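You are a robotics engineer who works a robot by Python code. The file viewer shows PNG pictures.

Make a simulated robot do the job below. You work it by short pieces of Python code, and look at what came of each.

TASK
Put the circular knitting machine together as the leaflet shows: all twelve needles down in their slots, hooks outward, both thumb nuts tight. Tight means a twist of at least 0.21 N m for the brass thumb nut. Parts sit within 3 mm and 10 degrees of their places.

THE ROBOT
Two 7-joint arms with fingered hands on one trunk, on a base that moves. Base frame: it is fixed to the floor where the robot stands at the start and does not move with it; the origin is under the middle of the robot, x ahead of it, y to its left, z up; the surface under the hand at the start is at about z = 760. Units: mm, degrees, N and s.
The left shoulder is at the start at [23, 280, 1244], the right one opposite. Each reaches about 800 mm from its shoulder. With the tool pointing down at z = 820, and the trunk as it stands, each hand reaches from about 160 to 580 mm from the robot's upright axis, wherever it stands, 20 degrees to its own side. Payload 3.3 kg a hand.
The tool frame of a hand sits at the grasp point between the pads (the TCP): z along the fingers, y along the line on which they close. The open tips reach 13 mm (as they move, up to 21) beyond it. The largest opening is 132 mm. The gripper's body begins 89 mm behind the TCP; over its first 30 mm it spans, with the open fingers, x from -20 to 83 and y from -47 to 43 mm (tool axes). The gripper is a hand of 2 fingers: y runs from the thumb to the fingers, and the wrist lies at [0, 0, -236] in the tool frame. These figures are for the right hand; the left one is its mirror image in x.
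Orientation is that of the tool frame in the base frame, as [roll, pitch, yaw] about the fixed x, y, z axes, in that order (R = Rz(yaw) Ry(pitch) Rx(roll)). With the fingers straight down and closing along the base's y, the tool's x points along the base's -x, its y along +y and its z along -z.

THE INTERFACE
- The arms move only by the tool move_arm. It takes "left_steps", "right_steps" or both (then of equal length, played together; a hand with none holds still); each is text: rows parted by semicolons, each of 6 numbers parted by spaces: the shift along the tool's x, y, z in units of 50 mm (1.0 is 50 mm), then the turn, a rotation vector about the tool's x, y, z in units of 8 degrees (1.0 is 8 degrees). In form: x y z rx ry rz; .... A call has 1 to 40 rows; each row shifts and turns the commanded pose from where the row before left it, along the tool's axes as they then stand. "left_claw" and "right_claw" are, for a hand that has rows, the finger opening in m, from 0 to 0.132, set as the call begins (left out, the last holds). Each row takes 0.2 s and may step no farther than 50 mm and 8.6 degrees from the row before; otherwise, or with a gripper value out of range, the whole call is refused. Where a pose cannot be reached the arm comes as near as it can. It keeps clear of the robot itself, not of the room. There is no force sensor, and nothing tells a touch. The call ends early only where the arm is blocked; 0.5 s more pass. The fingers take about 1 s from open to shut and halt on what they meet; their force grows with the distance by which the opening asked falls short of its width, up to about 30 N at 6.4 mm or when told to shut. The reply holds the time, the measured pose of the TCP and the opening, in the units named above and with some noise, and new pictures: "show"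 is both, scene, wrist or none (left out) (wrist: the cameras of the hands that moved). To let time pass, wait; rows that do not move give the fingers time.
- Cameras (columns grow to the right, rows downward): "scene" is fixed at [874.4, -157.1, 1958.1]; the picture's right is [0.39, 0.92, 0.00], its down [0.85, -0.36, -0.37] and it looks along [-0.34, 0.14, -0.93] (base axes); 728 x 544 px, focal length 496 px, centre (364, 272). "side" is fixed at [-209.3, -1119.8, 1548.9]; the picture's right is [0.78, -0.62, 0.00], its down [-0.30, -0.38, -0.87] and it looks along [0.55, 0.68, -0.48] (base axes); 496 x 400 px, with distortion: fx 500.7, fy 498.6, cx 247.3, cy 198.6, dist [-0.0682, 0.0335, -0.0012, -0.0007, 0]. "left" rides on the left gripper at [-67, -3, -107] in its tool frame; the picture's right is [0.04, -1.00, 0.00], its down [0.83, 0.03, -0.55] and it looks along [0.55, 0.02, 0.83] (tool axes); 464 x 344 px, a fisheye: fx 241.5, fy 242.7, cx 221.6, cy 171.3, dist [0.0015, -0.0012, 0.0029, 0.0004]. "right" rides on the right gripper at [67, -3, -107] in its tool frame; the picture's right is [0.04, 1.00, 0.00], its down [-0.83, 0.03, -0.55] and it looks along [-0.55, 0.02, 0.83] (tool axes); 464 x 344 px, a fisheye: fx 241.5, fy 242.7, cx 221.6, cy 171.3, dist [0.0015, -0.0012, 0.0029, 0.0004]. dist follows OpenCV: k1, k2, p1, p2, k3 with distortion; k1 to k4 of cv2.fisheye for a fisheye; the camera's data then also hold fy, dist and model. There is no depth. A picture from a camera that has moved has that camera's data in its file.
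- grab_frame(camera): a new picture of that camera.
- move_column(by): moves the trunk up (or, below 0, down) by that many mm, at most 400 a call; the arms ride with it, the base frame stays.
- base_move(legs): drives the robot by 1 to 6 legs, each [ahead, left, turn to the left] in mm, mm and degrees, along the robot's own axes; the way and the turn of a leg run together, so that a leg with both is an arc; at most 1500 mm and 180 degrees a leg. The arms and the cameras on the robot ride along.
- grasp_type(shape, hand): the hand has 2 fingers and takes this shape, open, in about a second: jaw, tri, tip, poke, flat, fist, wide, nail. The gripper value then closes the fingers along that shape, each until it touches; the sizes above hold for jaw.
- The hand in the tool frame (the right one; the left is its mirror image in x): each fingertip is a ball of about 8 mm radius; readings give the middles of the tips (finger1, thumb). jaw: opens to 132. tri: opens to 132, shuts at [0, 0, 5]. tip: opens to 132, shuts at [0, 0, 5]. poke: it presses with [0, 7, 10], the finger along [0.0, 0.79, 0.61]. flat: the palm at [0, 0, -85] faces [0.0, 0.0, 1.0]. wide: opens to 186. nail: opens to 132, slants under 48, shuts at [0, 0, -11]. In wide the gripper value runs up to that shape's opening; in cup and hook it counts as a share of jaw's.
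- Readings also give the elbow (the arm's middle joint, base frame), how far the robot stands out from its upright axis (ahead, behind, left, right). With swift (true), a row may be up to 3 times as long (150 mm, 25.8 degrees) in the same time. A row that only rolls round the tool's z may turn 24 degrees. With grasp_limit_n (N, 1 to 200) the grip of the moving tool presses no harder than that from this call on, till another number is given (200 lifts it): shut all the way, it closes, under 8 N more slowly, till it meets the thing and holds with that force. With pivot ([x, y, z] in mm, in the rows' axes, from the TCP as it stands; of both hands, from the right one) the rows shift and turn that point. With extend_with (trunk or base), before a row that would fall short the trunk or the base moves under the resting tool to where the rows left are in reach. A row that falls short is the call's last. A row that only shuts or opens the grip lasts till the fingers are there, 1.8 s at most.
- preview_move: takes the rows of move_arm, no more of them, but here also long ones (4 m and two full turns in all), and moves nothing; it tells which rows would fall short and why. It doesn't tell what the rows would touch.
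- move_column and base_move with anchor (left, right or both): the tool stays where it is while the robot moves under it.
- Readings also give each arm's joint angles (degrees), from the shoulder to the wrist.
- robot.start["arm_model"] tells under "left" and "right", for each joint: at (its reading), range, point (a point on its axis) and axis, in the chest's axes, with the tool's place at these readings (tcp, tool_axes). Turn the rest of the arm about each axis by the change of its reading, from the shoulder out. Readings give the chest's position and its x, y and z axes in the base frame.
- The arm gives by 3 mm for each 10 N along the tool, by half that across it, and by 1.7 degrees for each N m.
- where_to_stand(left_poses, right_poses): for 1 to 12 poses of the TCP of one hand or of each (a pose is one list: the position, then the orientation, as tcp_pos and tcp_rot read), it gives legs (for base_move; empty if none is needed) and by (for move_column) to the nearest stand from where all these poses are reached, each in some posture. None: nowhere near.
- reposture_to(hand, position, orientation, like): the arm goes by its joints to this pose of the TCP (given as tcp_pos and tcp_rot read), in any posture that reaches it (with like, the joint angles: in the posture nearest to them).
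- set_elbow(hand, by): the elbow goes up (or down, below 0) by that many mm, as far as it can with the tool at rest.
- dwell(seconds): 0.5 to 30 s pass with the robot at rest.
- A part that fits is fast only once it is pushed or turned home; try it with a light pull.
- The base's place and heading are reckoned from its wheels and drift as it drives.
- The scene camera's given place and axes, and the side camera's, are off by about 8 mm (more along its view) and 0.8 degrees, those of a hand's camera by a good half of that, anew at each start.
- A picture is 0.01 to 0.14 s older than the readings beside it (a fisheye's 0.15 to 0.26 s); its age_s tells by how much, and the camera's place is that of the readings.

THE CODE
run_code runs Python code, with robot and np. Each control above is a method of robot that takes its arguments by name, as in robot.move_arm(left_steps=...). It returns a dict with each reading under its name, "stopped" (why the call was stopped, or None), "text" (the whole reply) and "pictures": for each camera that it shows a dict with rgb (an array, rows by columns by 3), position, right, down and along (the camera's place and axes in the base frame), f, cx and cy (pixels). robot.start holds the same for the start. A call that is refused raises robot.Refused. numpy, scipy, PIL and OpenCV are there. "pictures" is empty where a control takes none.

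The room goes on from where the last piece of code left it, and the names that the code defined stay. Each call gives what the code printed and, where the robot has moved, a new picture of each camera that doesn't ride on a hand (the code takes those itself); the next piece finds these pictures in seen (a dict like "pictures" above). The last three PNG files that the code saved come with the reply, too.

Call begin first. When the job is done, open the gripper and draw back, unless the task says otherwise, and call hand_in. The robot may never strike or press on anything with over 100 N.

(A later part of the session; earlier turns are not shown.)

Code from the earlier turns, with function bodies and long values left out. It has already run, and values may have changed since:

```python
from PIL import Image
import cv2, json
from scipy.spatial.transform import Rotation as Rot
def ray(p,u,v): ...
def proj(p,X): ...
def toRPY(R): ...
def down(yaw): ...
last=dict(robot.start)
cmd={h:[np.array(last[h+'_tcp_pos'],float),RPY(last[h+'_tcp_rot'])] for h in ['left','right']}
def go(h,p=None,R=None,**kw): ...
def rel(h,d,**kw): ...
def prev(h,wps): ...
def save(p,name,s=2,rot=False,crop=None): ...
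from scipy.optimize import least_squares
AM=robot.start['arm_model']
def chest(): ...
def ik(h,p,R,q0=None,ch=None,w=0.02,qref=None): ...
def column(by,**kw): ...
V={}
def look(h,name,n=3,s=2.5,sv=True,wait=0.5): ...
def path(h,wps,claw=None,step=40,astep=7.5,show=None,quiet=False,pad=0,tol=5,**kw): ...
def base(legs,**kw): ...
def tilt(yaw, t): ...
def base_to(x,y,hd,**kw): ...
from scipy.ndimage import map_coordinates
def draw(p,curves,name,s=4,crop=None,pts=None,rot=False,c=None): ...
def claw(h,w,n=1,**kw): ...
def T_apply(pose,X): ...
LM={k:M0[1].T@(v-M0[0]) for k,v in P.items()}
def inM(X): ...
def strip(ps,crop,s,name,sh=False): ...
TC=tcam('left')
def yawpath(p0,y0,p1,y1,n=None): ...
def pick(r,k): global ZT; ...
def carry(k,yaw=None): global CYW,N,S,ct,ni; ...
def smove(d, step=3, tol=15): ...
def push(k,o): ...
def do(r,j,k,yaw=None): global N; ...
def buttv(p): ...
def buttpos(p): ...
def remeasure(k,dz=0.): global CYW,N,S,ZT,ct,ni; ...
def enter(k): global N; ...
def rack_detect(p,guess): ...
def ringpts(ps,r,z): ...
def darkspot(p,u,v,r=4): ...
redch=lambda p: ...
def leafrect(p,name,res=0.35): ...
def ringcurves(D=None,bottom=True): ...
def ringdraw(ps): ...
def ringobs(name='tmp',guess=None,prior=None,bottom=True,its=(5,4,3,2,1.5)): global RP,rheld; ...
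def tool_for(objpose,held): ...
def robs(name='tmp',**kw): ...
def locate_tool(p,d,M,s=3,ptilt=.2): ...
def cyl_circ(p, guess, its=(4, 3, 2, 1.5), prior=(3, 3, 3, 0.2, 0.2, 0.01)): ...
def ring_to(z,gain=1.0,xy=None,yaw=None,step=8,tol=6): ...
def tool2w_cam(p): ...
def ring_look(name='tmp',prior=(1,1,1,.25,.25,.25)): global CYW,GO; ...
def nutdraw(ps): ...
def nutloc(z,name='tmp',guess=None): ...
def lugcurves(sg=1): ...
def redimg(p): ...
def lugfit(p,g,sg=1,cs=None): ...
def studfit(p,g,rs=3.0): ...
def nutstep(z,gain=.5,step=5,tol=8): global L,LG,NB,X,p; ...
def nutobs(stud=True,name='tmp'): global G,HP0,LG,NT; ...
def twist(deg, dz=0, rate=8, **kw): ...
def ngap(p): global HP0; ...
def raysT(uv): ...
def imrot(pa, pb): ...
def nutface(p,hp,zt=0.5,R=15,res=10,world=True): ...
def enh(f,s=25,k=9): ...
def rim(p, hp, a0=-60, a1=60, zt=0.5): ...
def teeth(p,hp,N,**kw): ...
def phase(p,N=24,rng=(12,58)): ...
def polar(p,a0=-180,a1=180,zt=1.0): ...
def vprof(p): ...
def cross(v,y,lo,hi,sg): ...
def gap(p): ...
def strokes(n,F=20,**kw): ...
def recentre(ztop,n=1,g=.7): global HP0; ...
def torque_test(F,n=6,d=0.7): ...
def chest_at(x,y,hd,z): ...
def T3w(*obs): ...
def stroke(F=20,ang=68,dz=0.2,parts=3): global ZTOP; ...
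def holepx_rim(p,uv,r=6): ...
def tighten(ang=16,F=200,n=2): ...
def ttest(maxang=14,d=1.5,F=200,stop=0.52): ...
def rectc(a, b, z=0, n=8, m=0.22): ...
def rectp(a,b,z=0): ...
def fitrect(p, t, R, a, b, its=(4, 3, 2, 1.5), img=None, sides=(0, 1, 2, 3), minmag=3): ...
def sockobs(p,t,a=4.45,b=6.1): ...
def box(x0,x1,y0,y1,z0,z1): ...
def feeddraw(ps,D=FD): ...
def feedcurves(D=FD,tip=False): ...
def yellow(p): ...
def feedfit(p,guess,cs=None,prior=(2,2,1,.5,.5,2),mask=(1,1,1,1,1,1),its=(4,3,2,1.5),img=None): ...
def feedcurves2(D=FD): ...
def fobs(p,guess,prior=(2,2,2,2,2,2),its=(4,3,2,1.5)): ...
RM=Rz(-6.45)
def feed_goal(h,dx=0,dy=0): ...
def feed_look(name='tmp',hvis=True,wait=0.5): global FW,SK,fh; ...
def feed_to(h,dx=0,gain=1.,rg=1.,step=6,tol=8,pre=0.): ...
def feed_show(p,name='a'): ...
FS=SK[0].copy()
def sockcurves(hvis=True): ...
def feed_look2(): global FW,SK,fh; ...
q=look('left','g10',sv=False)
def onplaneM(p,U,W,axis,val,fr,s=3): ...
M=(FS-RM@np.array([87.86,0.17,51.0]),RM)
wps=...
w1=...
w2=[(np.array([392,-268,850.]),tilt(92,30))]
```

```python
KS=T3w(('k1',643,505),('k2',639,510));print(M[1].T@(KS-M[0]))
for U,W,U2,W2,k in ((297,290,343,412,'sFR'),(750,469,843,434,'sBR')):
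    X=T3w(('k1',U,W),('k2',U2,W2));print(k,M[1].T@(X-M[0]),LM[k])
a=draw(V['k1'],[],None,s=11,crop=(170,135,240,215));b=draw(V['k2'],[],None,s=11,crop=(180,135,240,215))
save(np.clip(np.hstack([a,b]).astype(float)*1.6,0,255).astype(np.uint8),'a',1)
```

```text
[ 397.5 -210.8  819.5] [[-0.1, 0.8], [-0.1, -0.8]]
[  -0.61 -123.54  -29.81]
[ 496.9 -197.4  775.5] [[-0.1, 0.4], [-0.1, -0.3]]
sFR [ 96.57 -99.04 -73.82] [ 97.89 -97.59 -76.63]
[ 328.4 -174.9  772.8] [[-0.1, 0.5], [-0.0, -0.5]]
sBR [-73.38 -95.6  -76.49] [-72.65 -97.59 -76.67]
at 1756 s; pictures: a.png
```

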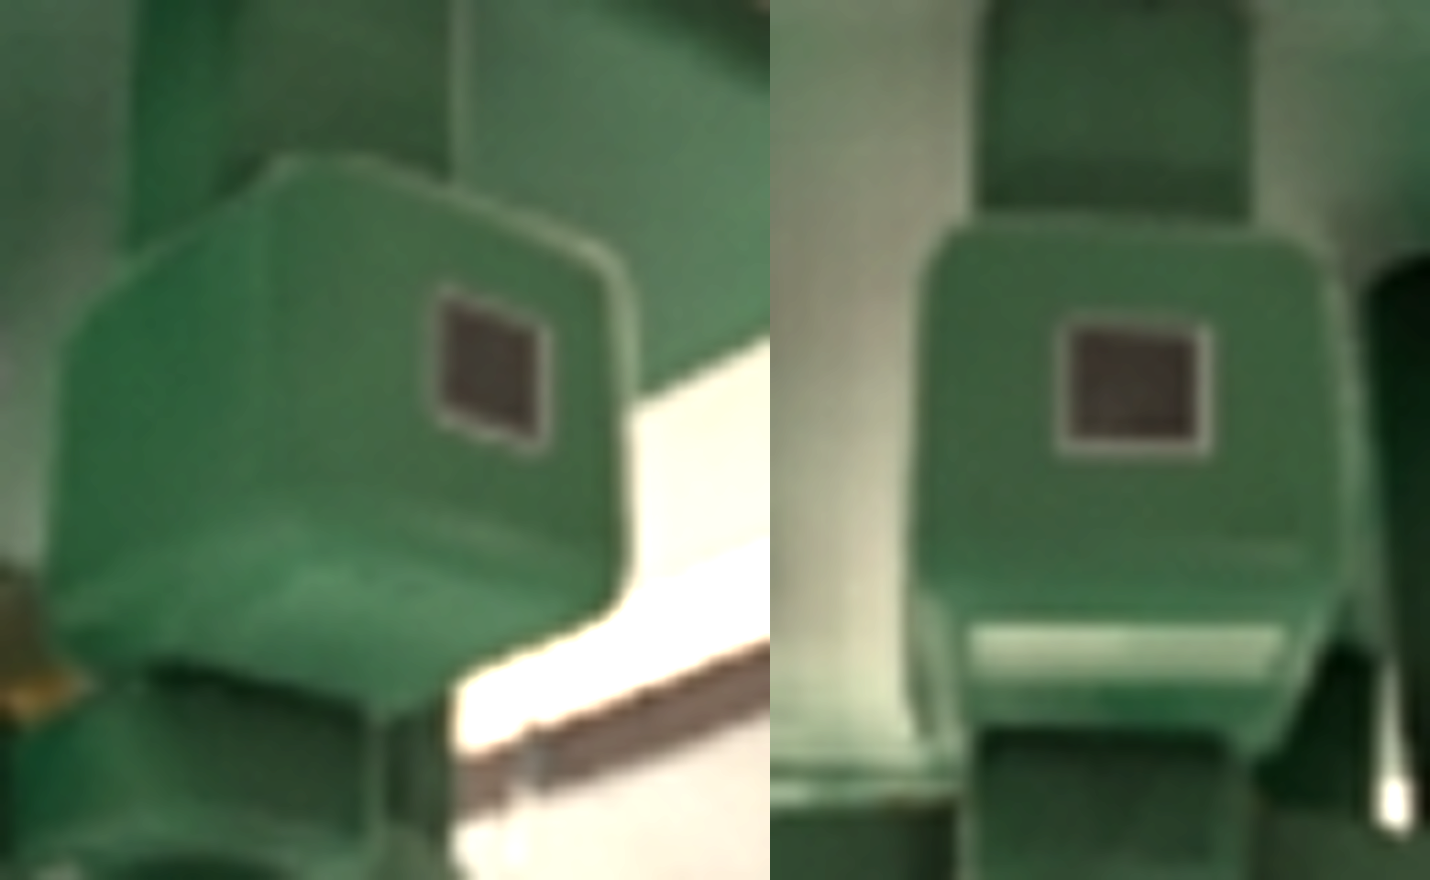

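```python
LM['ks']=np.array([0,-123.5,-30.])
path('left',[(np.array([410,-290,960.]),tilt(100,15)),(np.array([480,-280,1040.]),down(140)),(np.array([510,-250,1060.]),down(180))],step=25)
base([[-70,150,0],[0,0,23.5]])
base_to(85,70,-6.5)
```

```text
left pos [ 509.2 -250.3 1058.7] rot [180.    0.1 179.9] err [-0.8 -0.3 -1.3] aerr [-0.  -0.1 -0.1] open 60.3 q [ 111.   51. -118.  116.  -73.    6.  -87.] t 1759.7
None [] [54.8, -206.9, -7.0] [427.0, 309.0, 564.0, 532.0]
left pos [ 436.6   91.1 1060.1] rot [-179.5    0.4 -156.2] err [0. 0. 0.] aerr [0. 0. 0.] open 60.3 q [ 111.   52. -118.  117.  -73.    6.  -86.] t 1762.7
right pos [ 303.9 -511.1 1156.9] rot [-180.    -0.2  173.2] err [0. 0. 0.] aerr [0. 0. 0.] open 131.8 q [119.  46. -99. 136. -84.  23.  90.] t 1762.7
None [] [81.0, 68.6, -7.0] [427.0, 309.0, 561.0, 535.0]
left pos [ 464.5  363.7 1060.9] rot [-179.7    0.4 -156.2] err [0. 0. 0.] aerr [0. 0. 0.] open 60.3 q [ 111.   51. -118.  117.  -73.    6.  -86.] t 1764.7
right pos [ 331.9 -236.  1155. ] rot [179.9  -0.2 173.2] err [0. 0. 0.] aerr [0. 0. 0.] open 131.8 q [119.  46. -99. 136. -84.  23.  90.] t 1764.7
at 1765 s; pictures: scene, side
```

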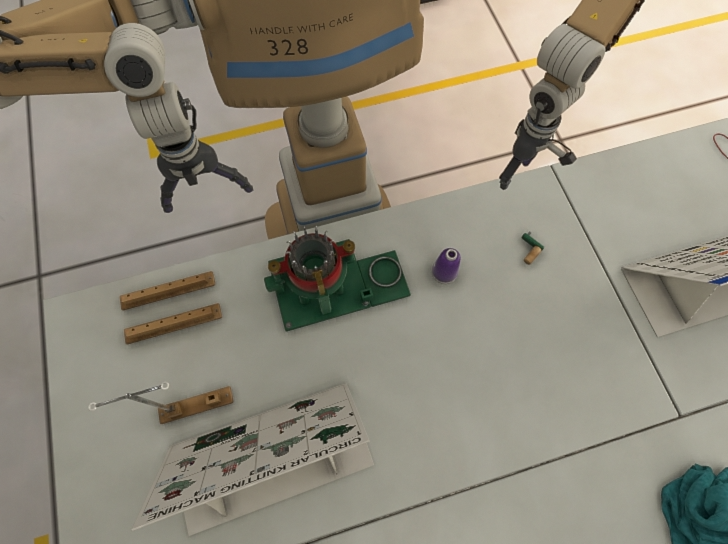

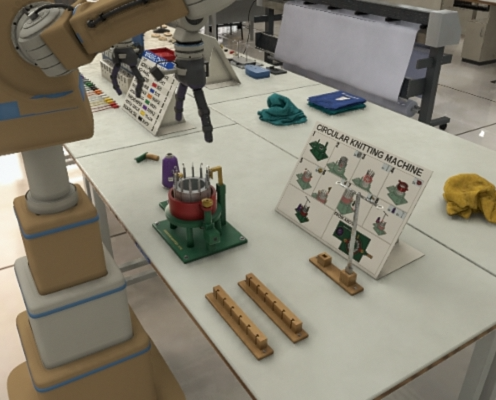

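```python
column(-105)
c0,A0=chest();b0=np.array(last['robot x, y, heading'])
RI=RM@np.array([[0,0,1],[1,0,0],[0,1,0.]]);print(RI)
PI=T_apply(M,np.array([[-4.5,-155,10.]]))[0];print(PI)
for yw in (120,):
    print(ik('left',np.array([540,460,775.]),down(yw),q0=[80,30,-120,50,-50,20,130]))
rng=np.random.default_rng(0)
def iks(p,R,ch,n=14):
    out=[];rg=np.array(AM['left']['range'])
    for i in range(n):
        q,e=ik('left',p,R,q0=rg[:,0]+rng.random(7)*(rg[:,1]-rg[:,0]),ch=ch)
        if e<.5 and not any(np.abs(q-o).max()<8 for o in out): out.append(q)
    return out
for st in [(-200,-500,-6.5,1260),(-250,-450,-6.5,1200),(-150,-545,-6.5,1260),(-200,-560,-6.5,1180)]:
    print(st)
    for q in iks(PI,RI,chest_at(*st)): print('   ',q.round(0))
```

```text
None [90.6, 67.5, 1257.2] [[0.9929, -0.1179, -0.0153], [0.1179, 0.993, -0.0003], [0.0153, -0.0015, 0.9999]] [-539.0, 222.0]
left pos [464.1 365.9 955.6] rot [-179.5    0.4 -156.1] err [0. 0. 0.] aerr [0. 0. 0.] open 60.3 q [ 100.   54. -101.  116.  -84.    2.  -88.] t 1766.5
right pos [ 332.6 -234.3 1052.2] rot [-180.    -0.1  173.3] err [0. 0. 0.] aerr [0. 0. 0.] open 131.8 q [120.  46. -99. 136. -84.  23.  90.] t 1766.5
[[ 0.11  0.    0.99]
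 [ 0.99  0.   -0.11]
 [ 0.    1.    0.  ]]
[ 390.14 -241.64  859.3 ]
(array([ 66.12,  45.24, -89.76,  58.72, -66.29,  -5.76, 139.03]), np.float64(0.0017738639941681856))
(-200, -500, -6.5, 1260)
    [ 12.  20. -38.  62.  34.  13.  36.]
(-250, -450, -6.5, 1200)
    [ 22.  19. -46.  66.  36.  -1.  35.]
    [ 60. -23. 139.  56. -63. -49. -94.]
(-150, -545, -6.5, 1260)
    [  0.  26. -32.  73.  33.  14.  35.]
(-200, -560, -6.5, 1180)
    [  6.  35. -31.  86.  28.  -1.  37.]
at 1767 s; pictures: scene, side
```

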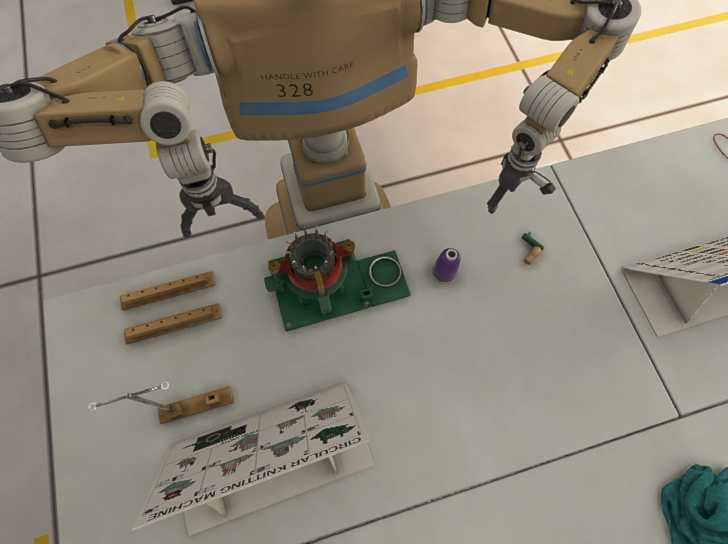

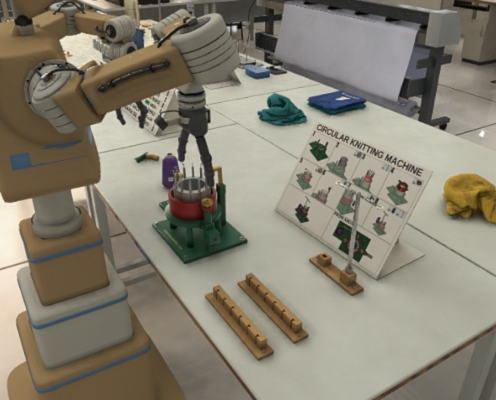

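```python
CR=np.array([535,462,770.])
go('left',cmd['left'][0],down(-156.1),quiet=True)
path('left',yawpath(cmd['left'][0],-156.1,CR+[0,0,120],-60),step=25,quiet=True)
go('left',CR+[0,0,60],down(-60),step=20);p=look('left','c1',s=3)
path('left',yawpath(CR+[0,0,60],-60,CR+[0,0,60],30),step=25);p=look('left','c2',s=3)
path('left',yawpath(CR+[0,0,60],30,CR+[0,0,60],120),step=25);p=look('left','c3',s=3)
```

```text
left pos [534.9 461.8 828.8] rot [-180.    -0.2  -60.5] err [-0.1 -0.2 -1.2] aerr [-0.17 -0.1  -0.5 ] open 60.3 q [  85.   50. -116.   75.  -60.    4.  -27.] t 1771.7
left pos [535.3 461.8 829.1] rot [180.    0.3  30. ] err [ 0.3 -0.2 -0.9] aerr [-0.15  0.26 -0.  ] open 60.3 q [ 77.  51. -98.  72. -69.  -2.  58.] t 1775.2
left pos [536.1 461.1 828.9] rot [-179.7   -0.2  119.8] err [ 1.1 -0.9 -1.1] aerr [ 0.02  0.36 -0.2 ] open 60.3 q [ 68.  51. -82.  69. -76.  -9. 143.] t 1779.1
at 1780 s; pictures: scene, side, c1.png, c2.png, c3.png
```

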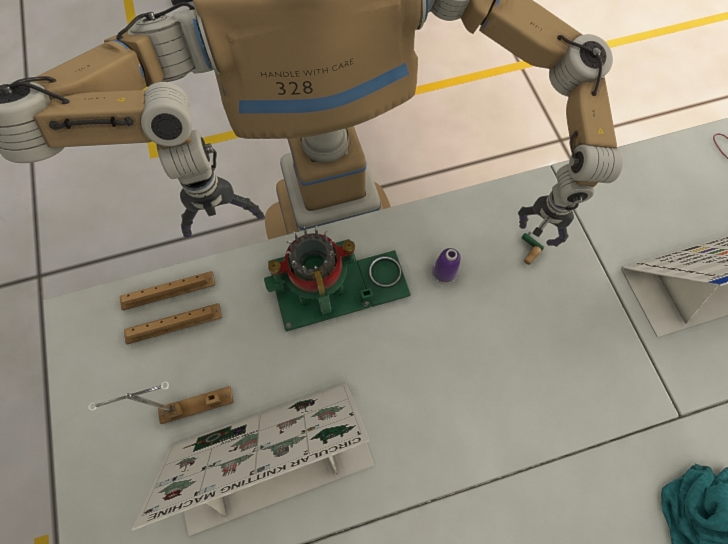

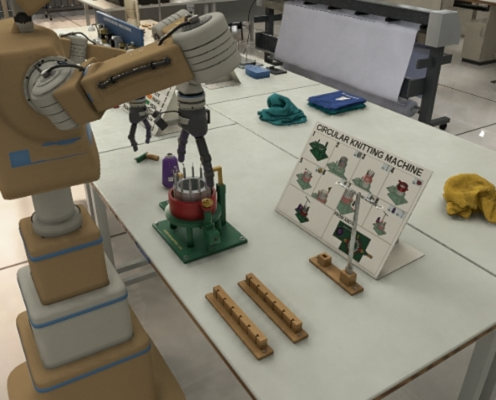

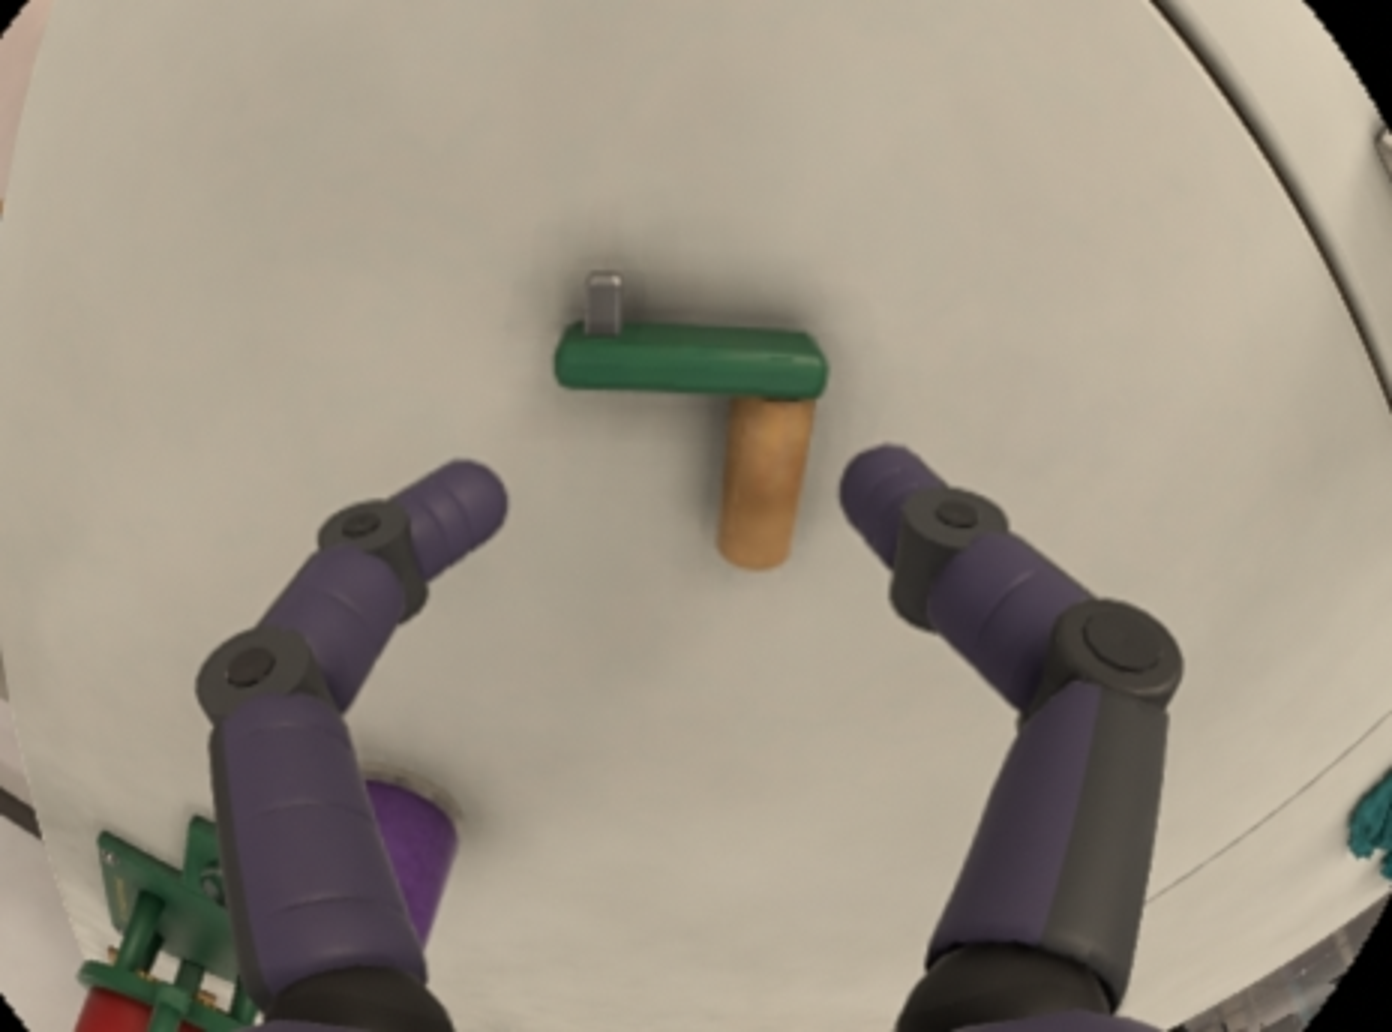

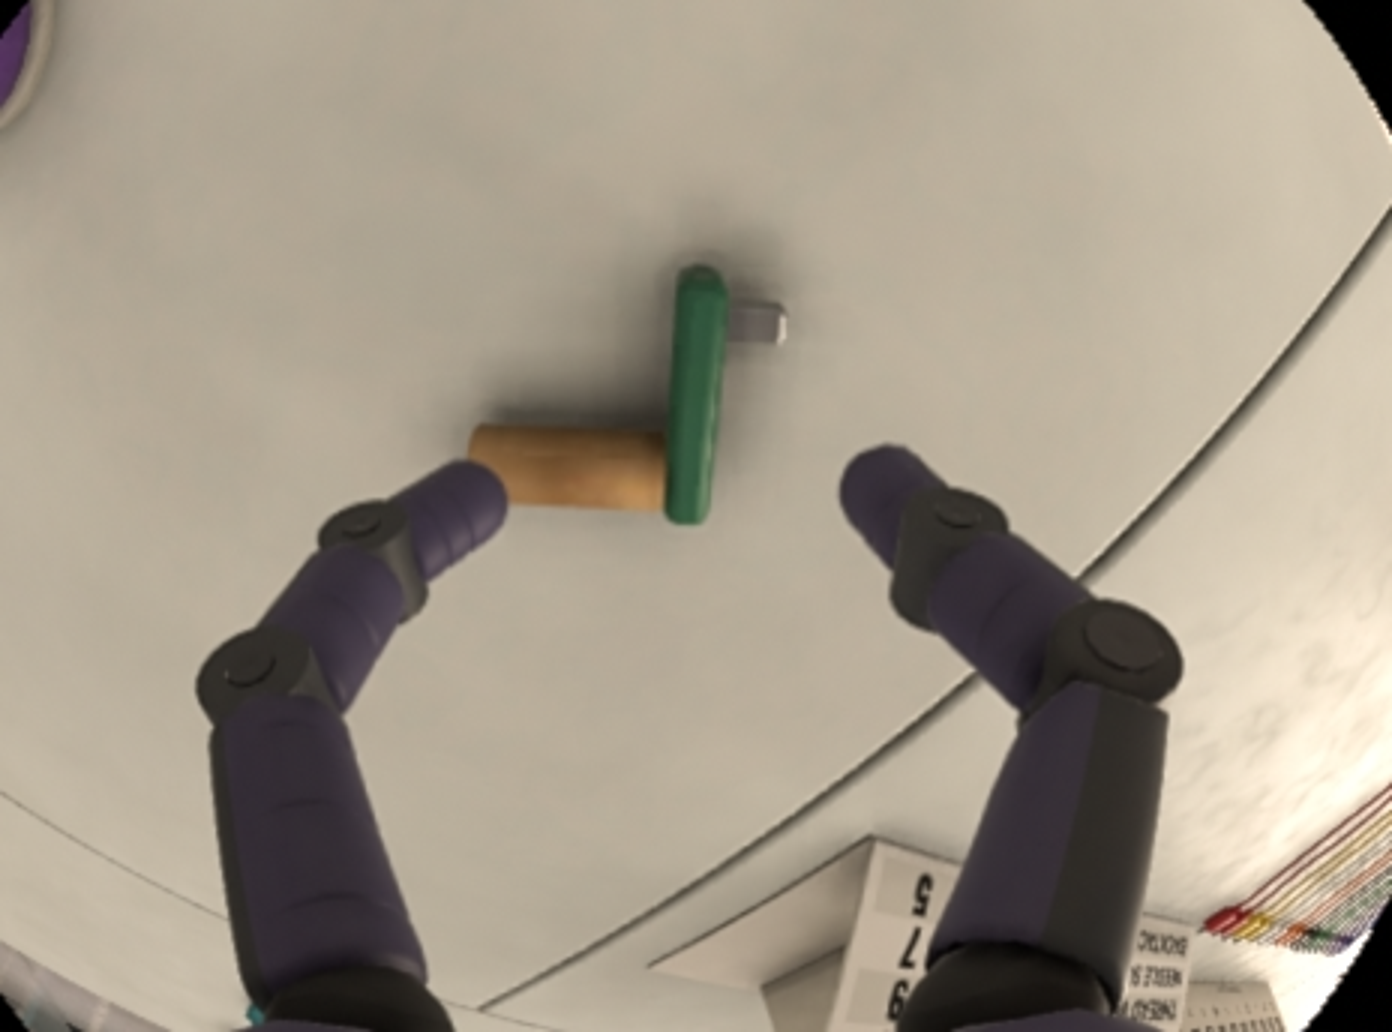

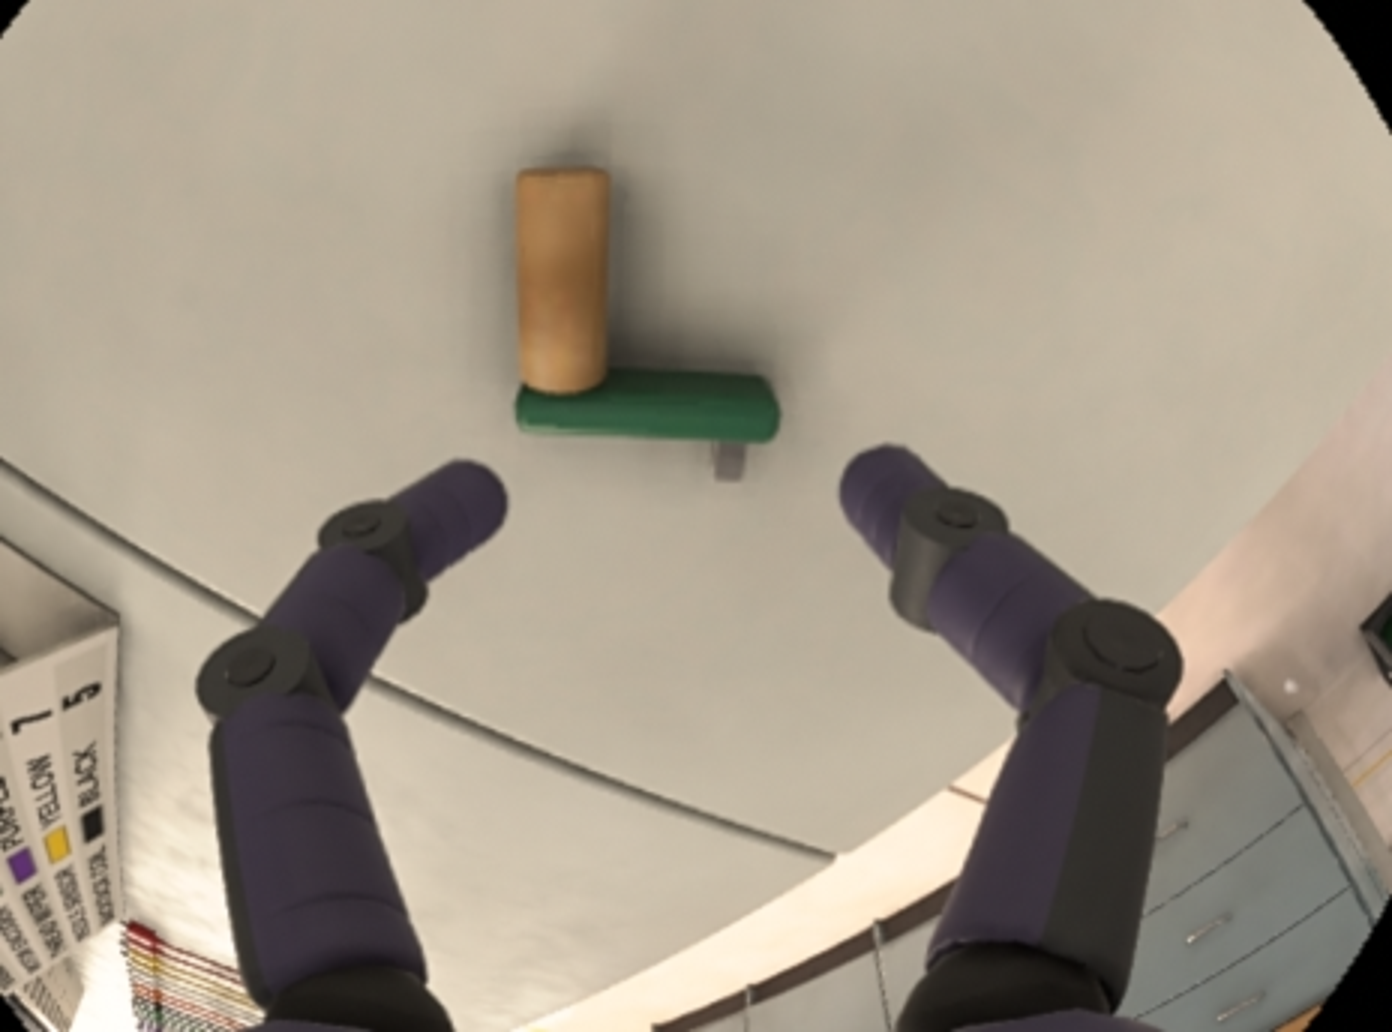

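```python
from scipy.spatial import ConvexHull
_sp=np.array([[np.cos(a)*np.cos(b),np.sin(a)*np.cos(b),np.sin(b)] for b in np.radians(np.arange(-75,76,15)) for a in np.radians(np.arange(0,360,15))]+[[0,0,1],[0,0,-1]])
def rbox(lo,hi,r):
    lo,hi=np.array(lo,float),np.array(hi,float);c=(lo+hi)/2;h=(hi-lo)/2-r;P=[]
    for s in np.array(np.meshgrid([-1,1],[-1,1],[-1,1])).T.reshape(-1,3):
        m=(_sp*s>=-1e-9).all(1);P.append(c+s*h+r*_sp[m])
    return np.vstack(P)
def rcyl(y0,y1,zc,R,r):
    a=np.radians(np.arange(0,360,7.5));P=[]
    for y,s in ((y0,-1),(y1,1)):
        for b in np.radians([0,30,60,90]):
            rr=R-r+r*np.cos(b);P.append(np.c_[rr*np.cos(a),np.full(len(a),y-s*r+s*r*np.sin(b)),zc+rr*np.sin(a)])
    return np.vstack(P)
KD=dict(w=10.,t=12.,z0=-10.,z1=54.,r=4.,R=11.,hl=50.,hz=44.,ps=4.,pl=15.)
def crankparts(D): return [rbox([-D['w'],-D['t'],D['z0']],[D['w'],0,D['z1']],D['r']),rcyl(-D['t']-D['hl'],-D['t'],D['hz'],D['R'],1.8),rbox([-D['ps'],-3,-D['ps']],[D['ps'],D['pl'],D['ps']],0.7)]
def hull2(c,X):
    uv=proj(c,X);return uv[ConvexHull(uv).vertices]
def fingermask(p):
    a=cv2.GaussianBlur(p['rgb'],(0,0),0.7).astype(float);m=(a[...,2]>a[...,1]*1.13)&(a[...,2]>a[...,0]*0.97)
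    return cv2.dilate(m.astype(np.uint8),np.ones((7,7),np.uint8))>0
def sil_edges(p,c,parts,rng,mask=None,ds=2.0,minmag=4,excl=2.0):
    H=[hull2(c,X) for X in parts];im=p['rgb'].astype(float)**1.0;out=[];s=np.arange(-rng,rng+.01,.1)
    for k,h in enumerate(H):
        hh=np.vstack([h,h[:1]]);L=np.r_[0,np.cumsum(np.linalg.norm(np.diff(hh,axis=0),axis=1))];t=np.arange(0,L[-1],ds)
        P=np.c_[np.interp(t,L,hh[:,0]),np.interp(t,L,hh[:,1])];j=np.clip(np.searchsorted(L,t,side='right')-1,0,len(h)-1);T=np.diff(hh,axis=0)[j];T/=np.linalg.norm(T,axis=1)[:,None];N=np.c_[T[:,1],-T[:,0]]
        if ((P-h.mean(0))*N).sum()<0: N=-N
        for q,n,tt in zip(P,N,T):
            if q.min()<6 or q[0]>457 or q[1]>337: continue
            if any(cv2.pointPolygonTest(o.astype(np.float32),(float(q[0]),float(q[1])),True)>-excl for i,o in enumerate(H) if i!=k): continue
            if mask is not None and mask[int(round(q[1])),int(round(q[0]))]: continue
            pp_=q+s[:,None]*n
            f=lambda o:np.stack([np.mean([map_coordinates(im[...,ch],(pp_+o*n+kk*tt).T[::-1],order=1) for kk in (-.7,0,.7)],0) for ch in range(3)],1)
            d=np.linalg.norm(f(.75)-f(-.75),axis=1)/1.7;i=np.argmax(d)
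            if d[i]<minmag or i<3 or i>len(s)-4: continue
            w=np.clip(d-.7*d[i],0,None)*(np.abs(s-s[i])<1.2);out.append((k,q+n*(w*s).sum()/w.sum(),n))
    return out
def sil_res(c,parts,E):
    U=[proj(c,X) for X in parts];r=np.zeros(len(E));K=np.array([e[0] for e in E]);Q=np.array([e[1] for e in E]);N=np.array([e[2] for e in E])
    for k,u in enumerate(U):
        m=K==k
        if m.any(): r[m]=(N[m]@u.T).max(1)-(N[m]*Q[m]).sum(1)
    return r
def sildraw(p,c,parts,s,crop):
    im=draw(p,[],None,s=s,crop=crop,c=c).copy()
    for X,col in zip(parts,[(0,255,0),(255,0,0),(0,160,255),(255,255,0),(255,0,255)]):
        uv=(hull2(c,X)-crop[:2]+.5)*s-.5;cv2.polylines(im,[np.round(uv*16).astype(np.int32)],True,col,1,cv2.LINE_AA,4)
    return im
pin=T3w(('c1',604,283),('c2',782,320),('c3',730,476));hend=T3w(('c1',756,545),('c3',563,173))
def Rcr(az): 
    ep=np.array([np.cos(np.radians(az)),np.sin(np.radians(az)),0]);en=np.array([0,0,-1.]);return np.c_[en,ep,np.cross(en,ep)]
KP=(np.r_[pin[:2],770]-Rcr(116)@[0,15,0],Rcr(116))
ims=[sildraw(V[k],tool2w_cam(V[k]),[T_apply(KP,X) for X in crankparts(KD)],3,(140,40,300,200)) for k in ('c1','c2','c3')]
save(np.hstack(ims),'a',1)
```

```text
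[509.6 477.3 771.6] [[-1.4, -1.0], [-1.2, 0.9], [-0.3, 0.2]]
[580.  427.8 768.2] [[-0.5, -0.0], [-0.7, 0.1]]
at 1780 s; pictures: a.png
```

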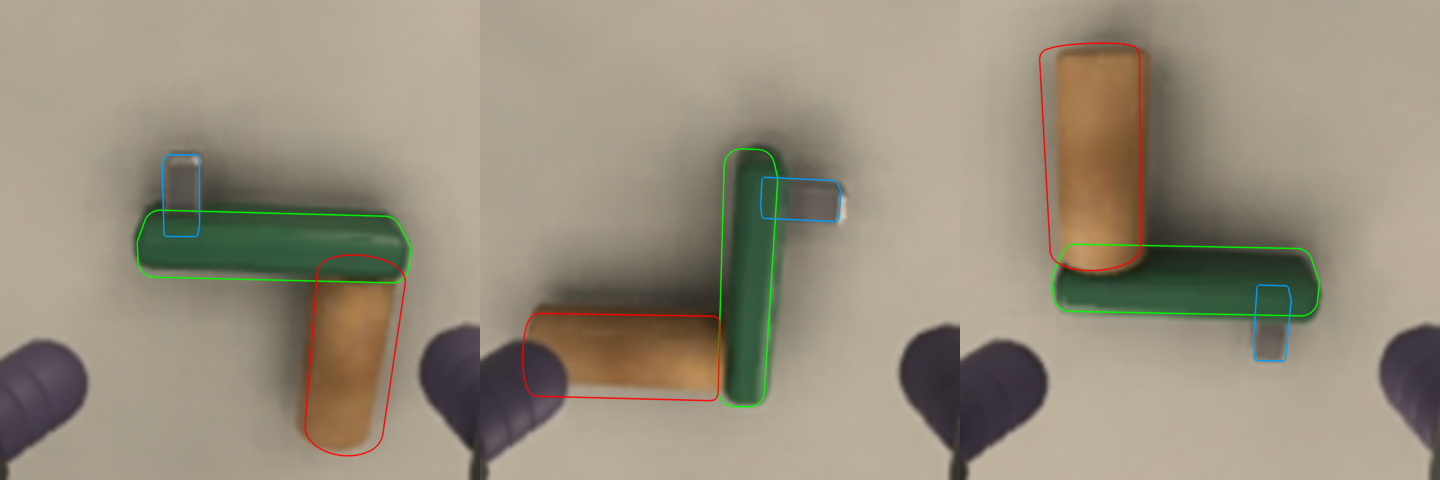

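```python
for k in ['c1','c2','c3']:
    print(k,V[k]['tcp'][0],toRPY(V[k]['tcp'][1]));save(V[k],k,2.5)
```

```text
c1 [535.1 461.8 828.9] [180.   -0.2 -60.5]
c2 [535.4 461.9 829.2] [180.    0.3  29.9]
c3 [536.  461.2 828.9] [-179.7   -0.2  119.8]
at 1780 s; pictures: c1.png, c2.png, c3.png
```

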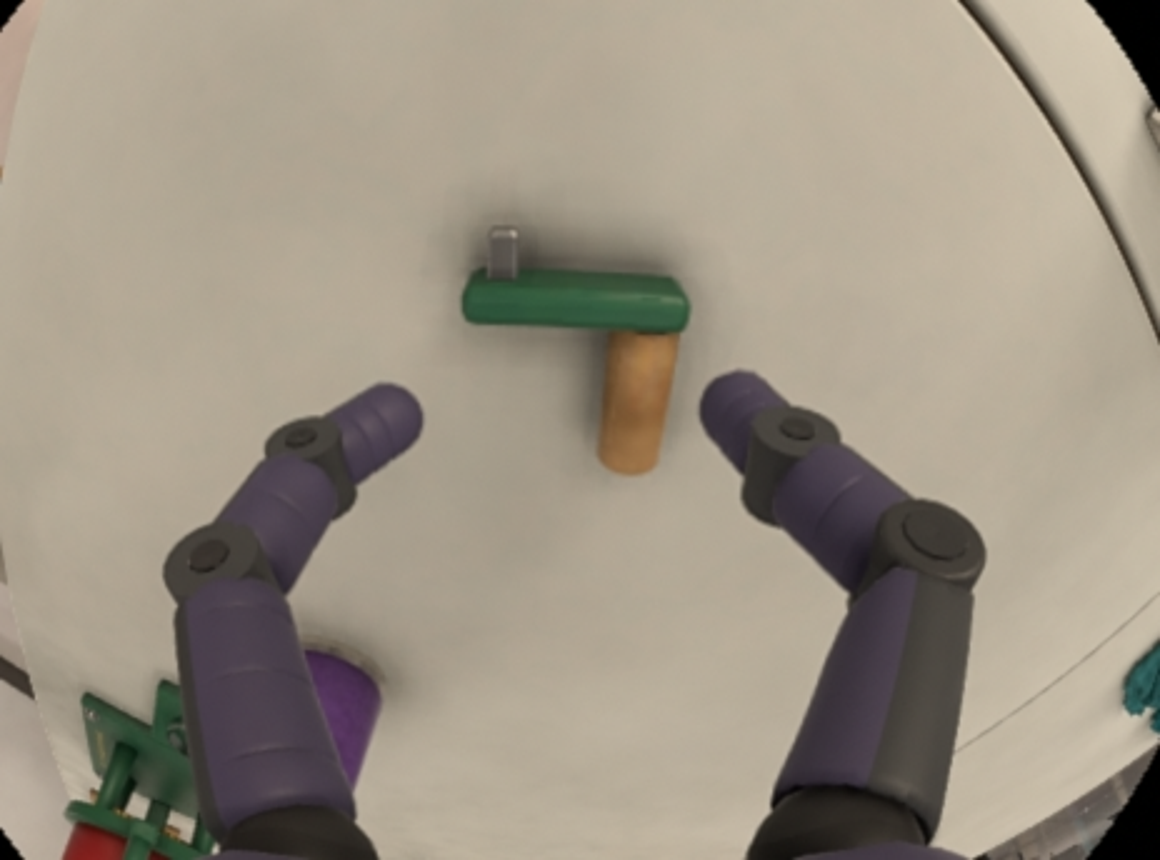

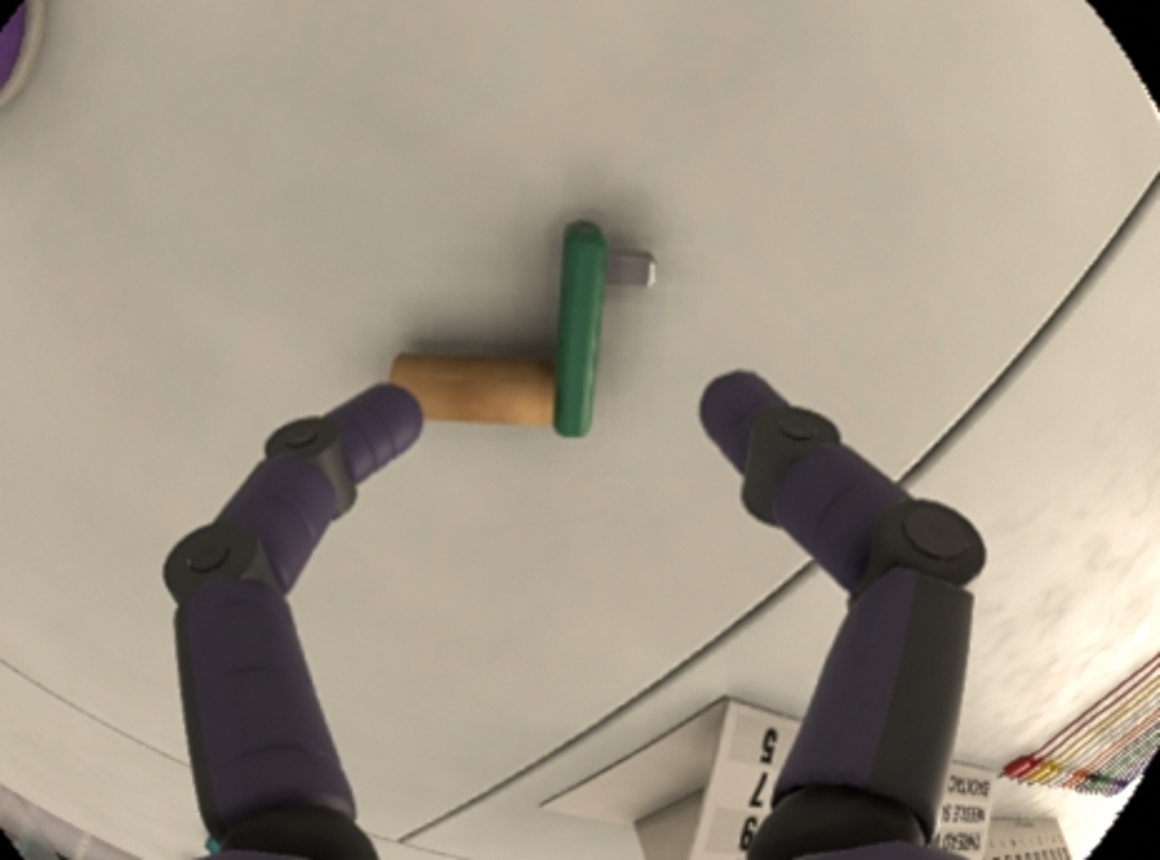

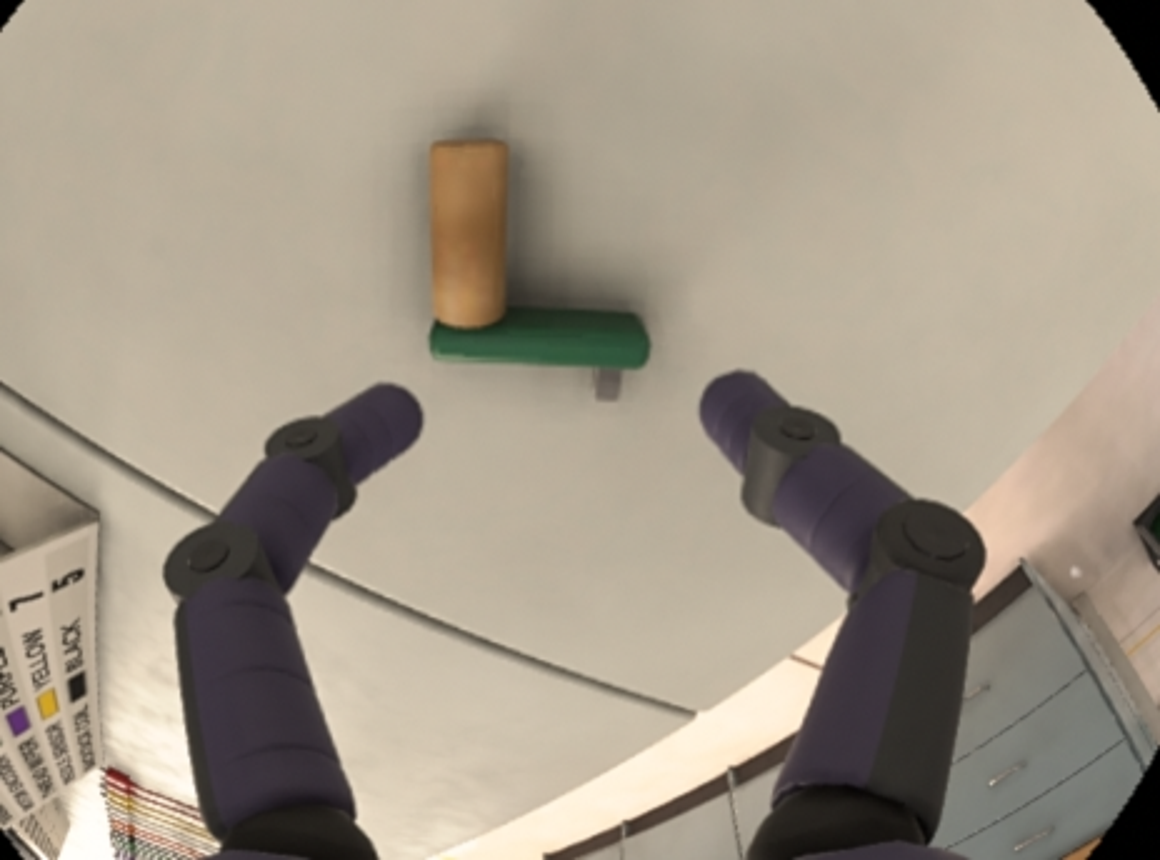

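```python
keys=['w','t','z0','z1','r','R','hl','hz','ps','pl']
views=['c1','c2','c3'];masks={k:fingermask(V[k]) for k in views}
KD0=dict(KD);KD0.update(t=10,hz=42)
KP0=(KP[0]+KP[1][:,1]*1.5,KP[1])
def unpack(x):
    D=dict(zip(keys,np.array([KD0[k] for k in keys])+x[:10]))
    P=(KP0[0]+x[10:13],Rot.from_rotvec(np.radians(x[13:16])).as_matrix()@KP0[1])
    Ps=[]
    for i,k in enumerate(views):
        e=x[16+6*i:22+6*i];pm,Rm=V[k]['tcp']
        Ps.append(inv_in(pm+e[:3],Rot.from_rotvec(np.radians(e[3:])).as_matrix()@Rm,P))
    return D,P,Ps
def inv_in(pm,Rm,P): return (Rm.T@(P[0]-pm),Rm.T@P[1])
x=np.zeros(34)
for rg in (5,3,2,1.5):
    D,P,Ps=unpack(x);pr=crankparts(D)
    Es=[sil_edges(V[k],TC,[T_apply(ps,X) for X in pr],rg,masks[k]) for k,ps in zip(views,Ps)]
    def f(x):
        D,P,Ps=unpack(x);pr=crankparts(D)
        return np.concatenate([sil_res(TC,[T_apply(ps,X) for X in pr],E) for ps,E in zip(Ps,Es)]+[x[:10]/3*.3,x[13:15]/1.5*.3,x[16:]/np.tile([.6,.6,.6,.2,.2,.2],3)*.6])
    s=least_squares(f,x,loss='cauchy',f_scale=.4,diff_step=None,x_scale=1.0);x=s.x
    print(rg,np.median(np.abs(s.fun)),[len(E) for E in Es])
D,P,Ps=unpack(x);print({k:round(v,2) for k,v in D.items()},P[0].round(1),P[1].round(3),x[16:].reshape(3,6).round(2))
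pr=crankparts(D)
ims=[sildraw(V[k],TC,[T_apply(ps,X) for X in pr],5,np.array([145,45,285,195])) for k,ps in zip(views,Ps)]
Image.fromarray(np.hstack(ims)).save('o.png')
```

```text
5 0.26968929390459095 [163, 153, 175]
3 0.17389912849012035 [167, 145, 172]
2 0.13905746620051218 [162, 146, 167]
1.5 0.15095426430798398 [161, 155, 171]
{'w': np.float64(11.5), 't': np.float64(11.99), 'z0': np.float64(-10.8), 'z1': np.float64(53.59), 'r': np.float64(4.97), 'R': np.float64(10.54), 'hl': np.float64(50.58), 'hz': np.float64(42.48), 'ps': np.float64(4.03), 'pl': np.float64(13.75)} [515.2 466.  769.2] [[-0.01 -0.42  0.91]
 [-0.    0.91  0.42]
 [-1.    0.   -0.01]] [[-0.08  0.26 -0.07  0.05 -0.01 -0.05]
 [ 0.08 -0.28 -0.14 -0.   -0.03  0.14]
 [-0.12  0.1   0.73 -0.01  0.   -0.18]]
Traceback (most recent call last):
  File "code216", line 25, in <module>
    ims=[sildraw(V[k],TC,[T_apply(ps,X) for X in pr],5,np.array([145,45,285,195])) for k,ps in zip(views,Ps)]
         ~~~~~~~^^^^^^^^^^^^^^^^^^^^^^^^^^^^^^^^^^^^^^^^^^^^^^^^^^^^^^^^^^^^^^^^^^
  File "code213", line 44, in sildraw
    im=draw(p,[],None,s=s,crop=crop,c=c).copy()
       ~~~~^^^^^^^^^^^^^^^^^^^^^^^^^^^^^
  File "code35", line 8, in draw
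    im=p['rgb'];x0,y0=(crop[0],crop[1]) if crop else (0,0)
                                           ^^^^
ValueError: The truth value of an array with more than one element is ambiguous. Use a.any() or a.all()
at 1780 s; pictures: none, as the robot has not moved
```

```python
def sildraw(p,c,parts,s,crop,extra=()):
    im=draw(p,list(extra),None,s=s,crop=tuple(crop),c=c).copy()
    for X,col in zip(parts,[(0,255,0),(255,0,0),(0,160,255),(255,255,0),(255,0,255)]*3):
        uv=(hull2(c,X)-np.array(crop[:2])+.5)*s-.5;cv2.polylines(im,[np.round(uv*16).astype(np.int32)],True,col,1,cv2.LINE_AA,4)
    return im
ims=[sildraw(V[k],TC,[T_apply(ps,X) for X in pr],5,(145,45,285,195)) for k,ps in zip(views,Ps)]
Image.fromarray(np.hstack(ims)).save('o.png')
strip([V[k] for k in views],(145,45,285,195),5,'o2',sh=True)
```

```text
at 1780 s; pictures: none, as the robot has not moved
```

```python
import os
print(os.getcwd(),os.path.exists('o.png'))
Image.fromarray(np.hstack(ims)).save('crk_a.png')
strip([V[k] for k in views],(145,45,285,195),5,'crk_b',sh=True)
print(os.listdir('.')[:5])
```

```text
/workdir/runs/start0 True
['k1.png', 'n1b.png', 'now.json', 'k3.png', '.link']
at 1780 s; pictures: none, as the robot has not moved
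```

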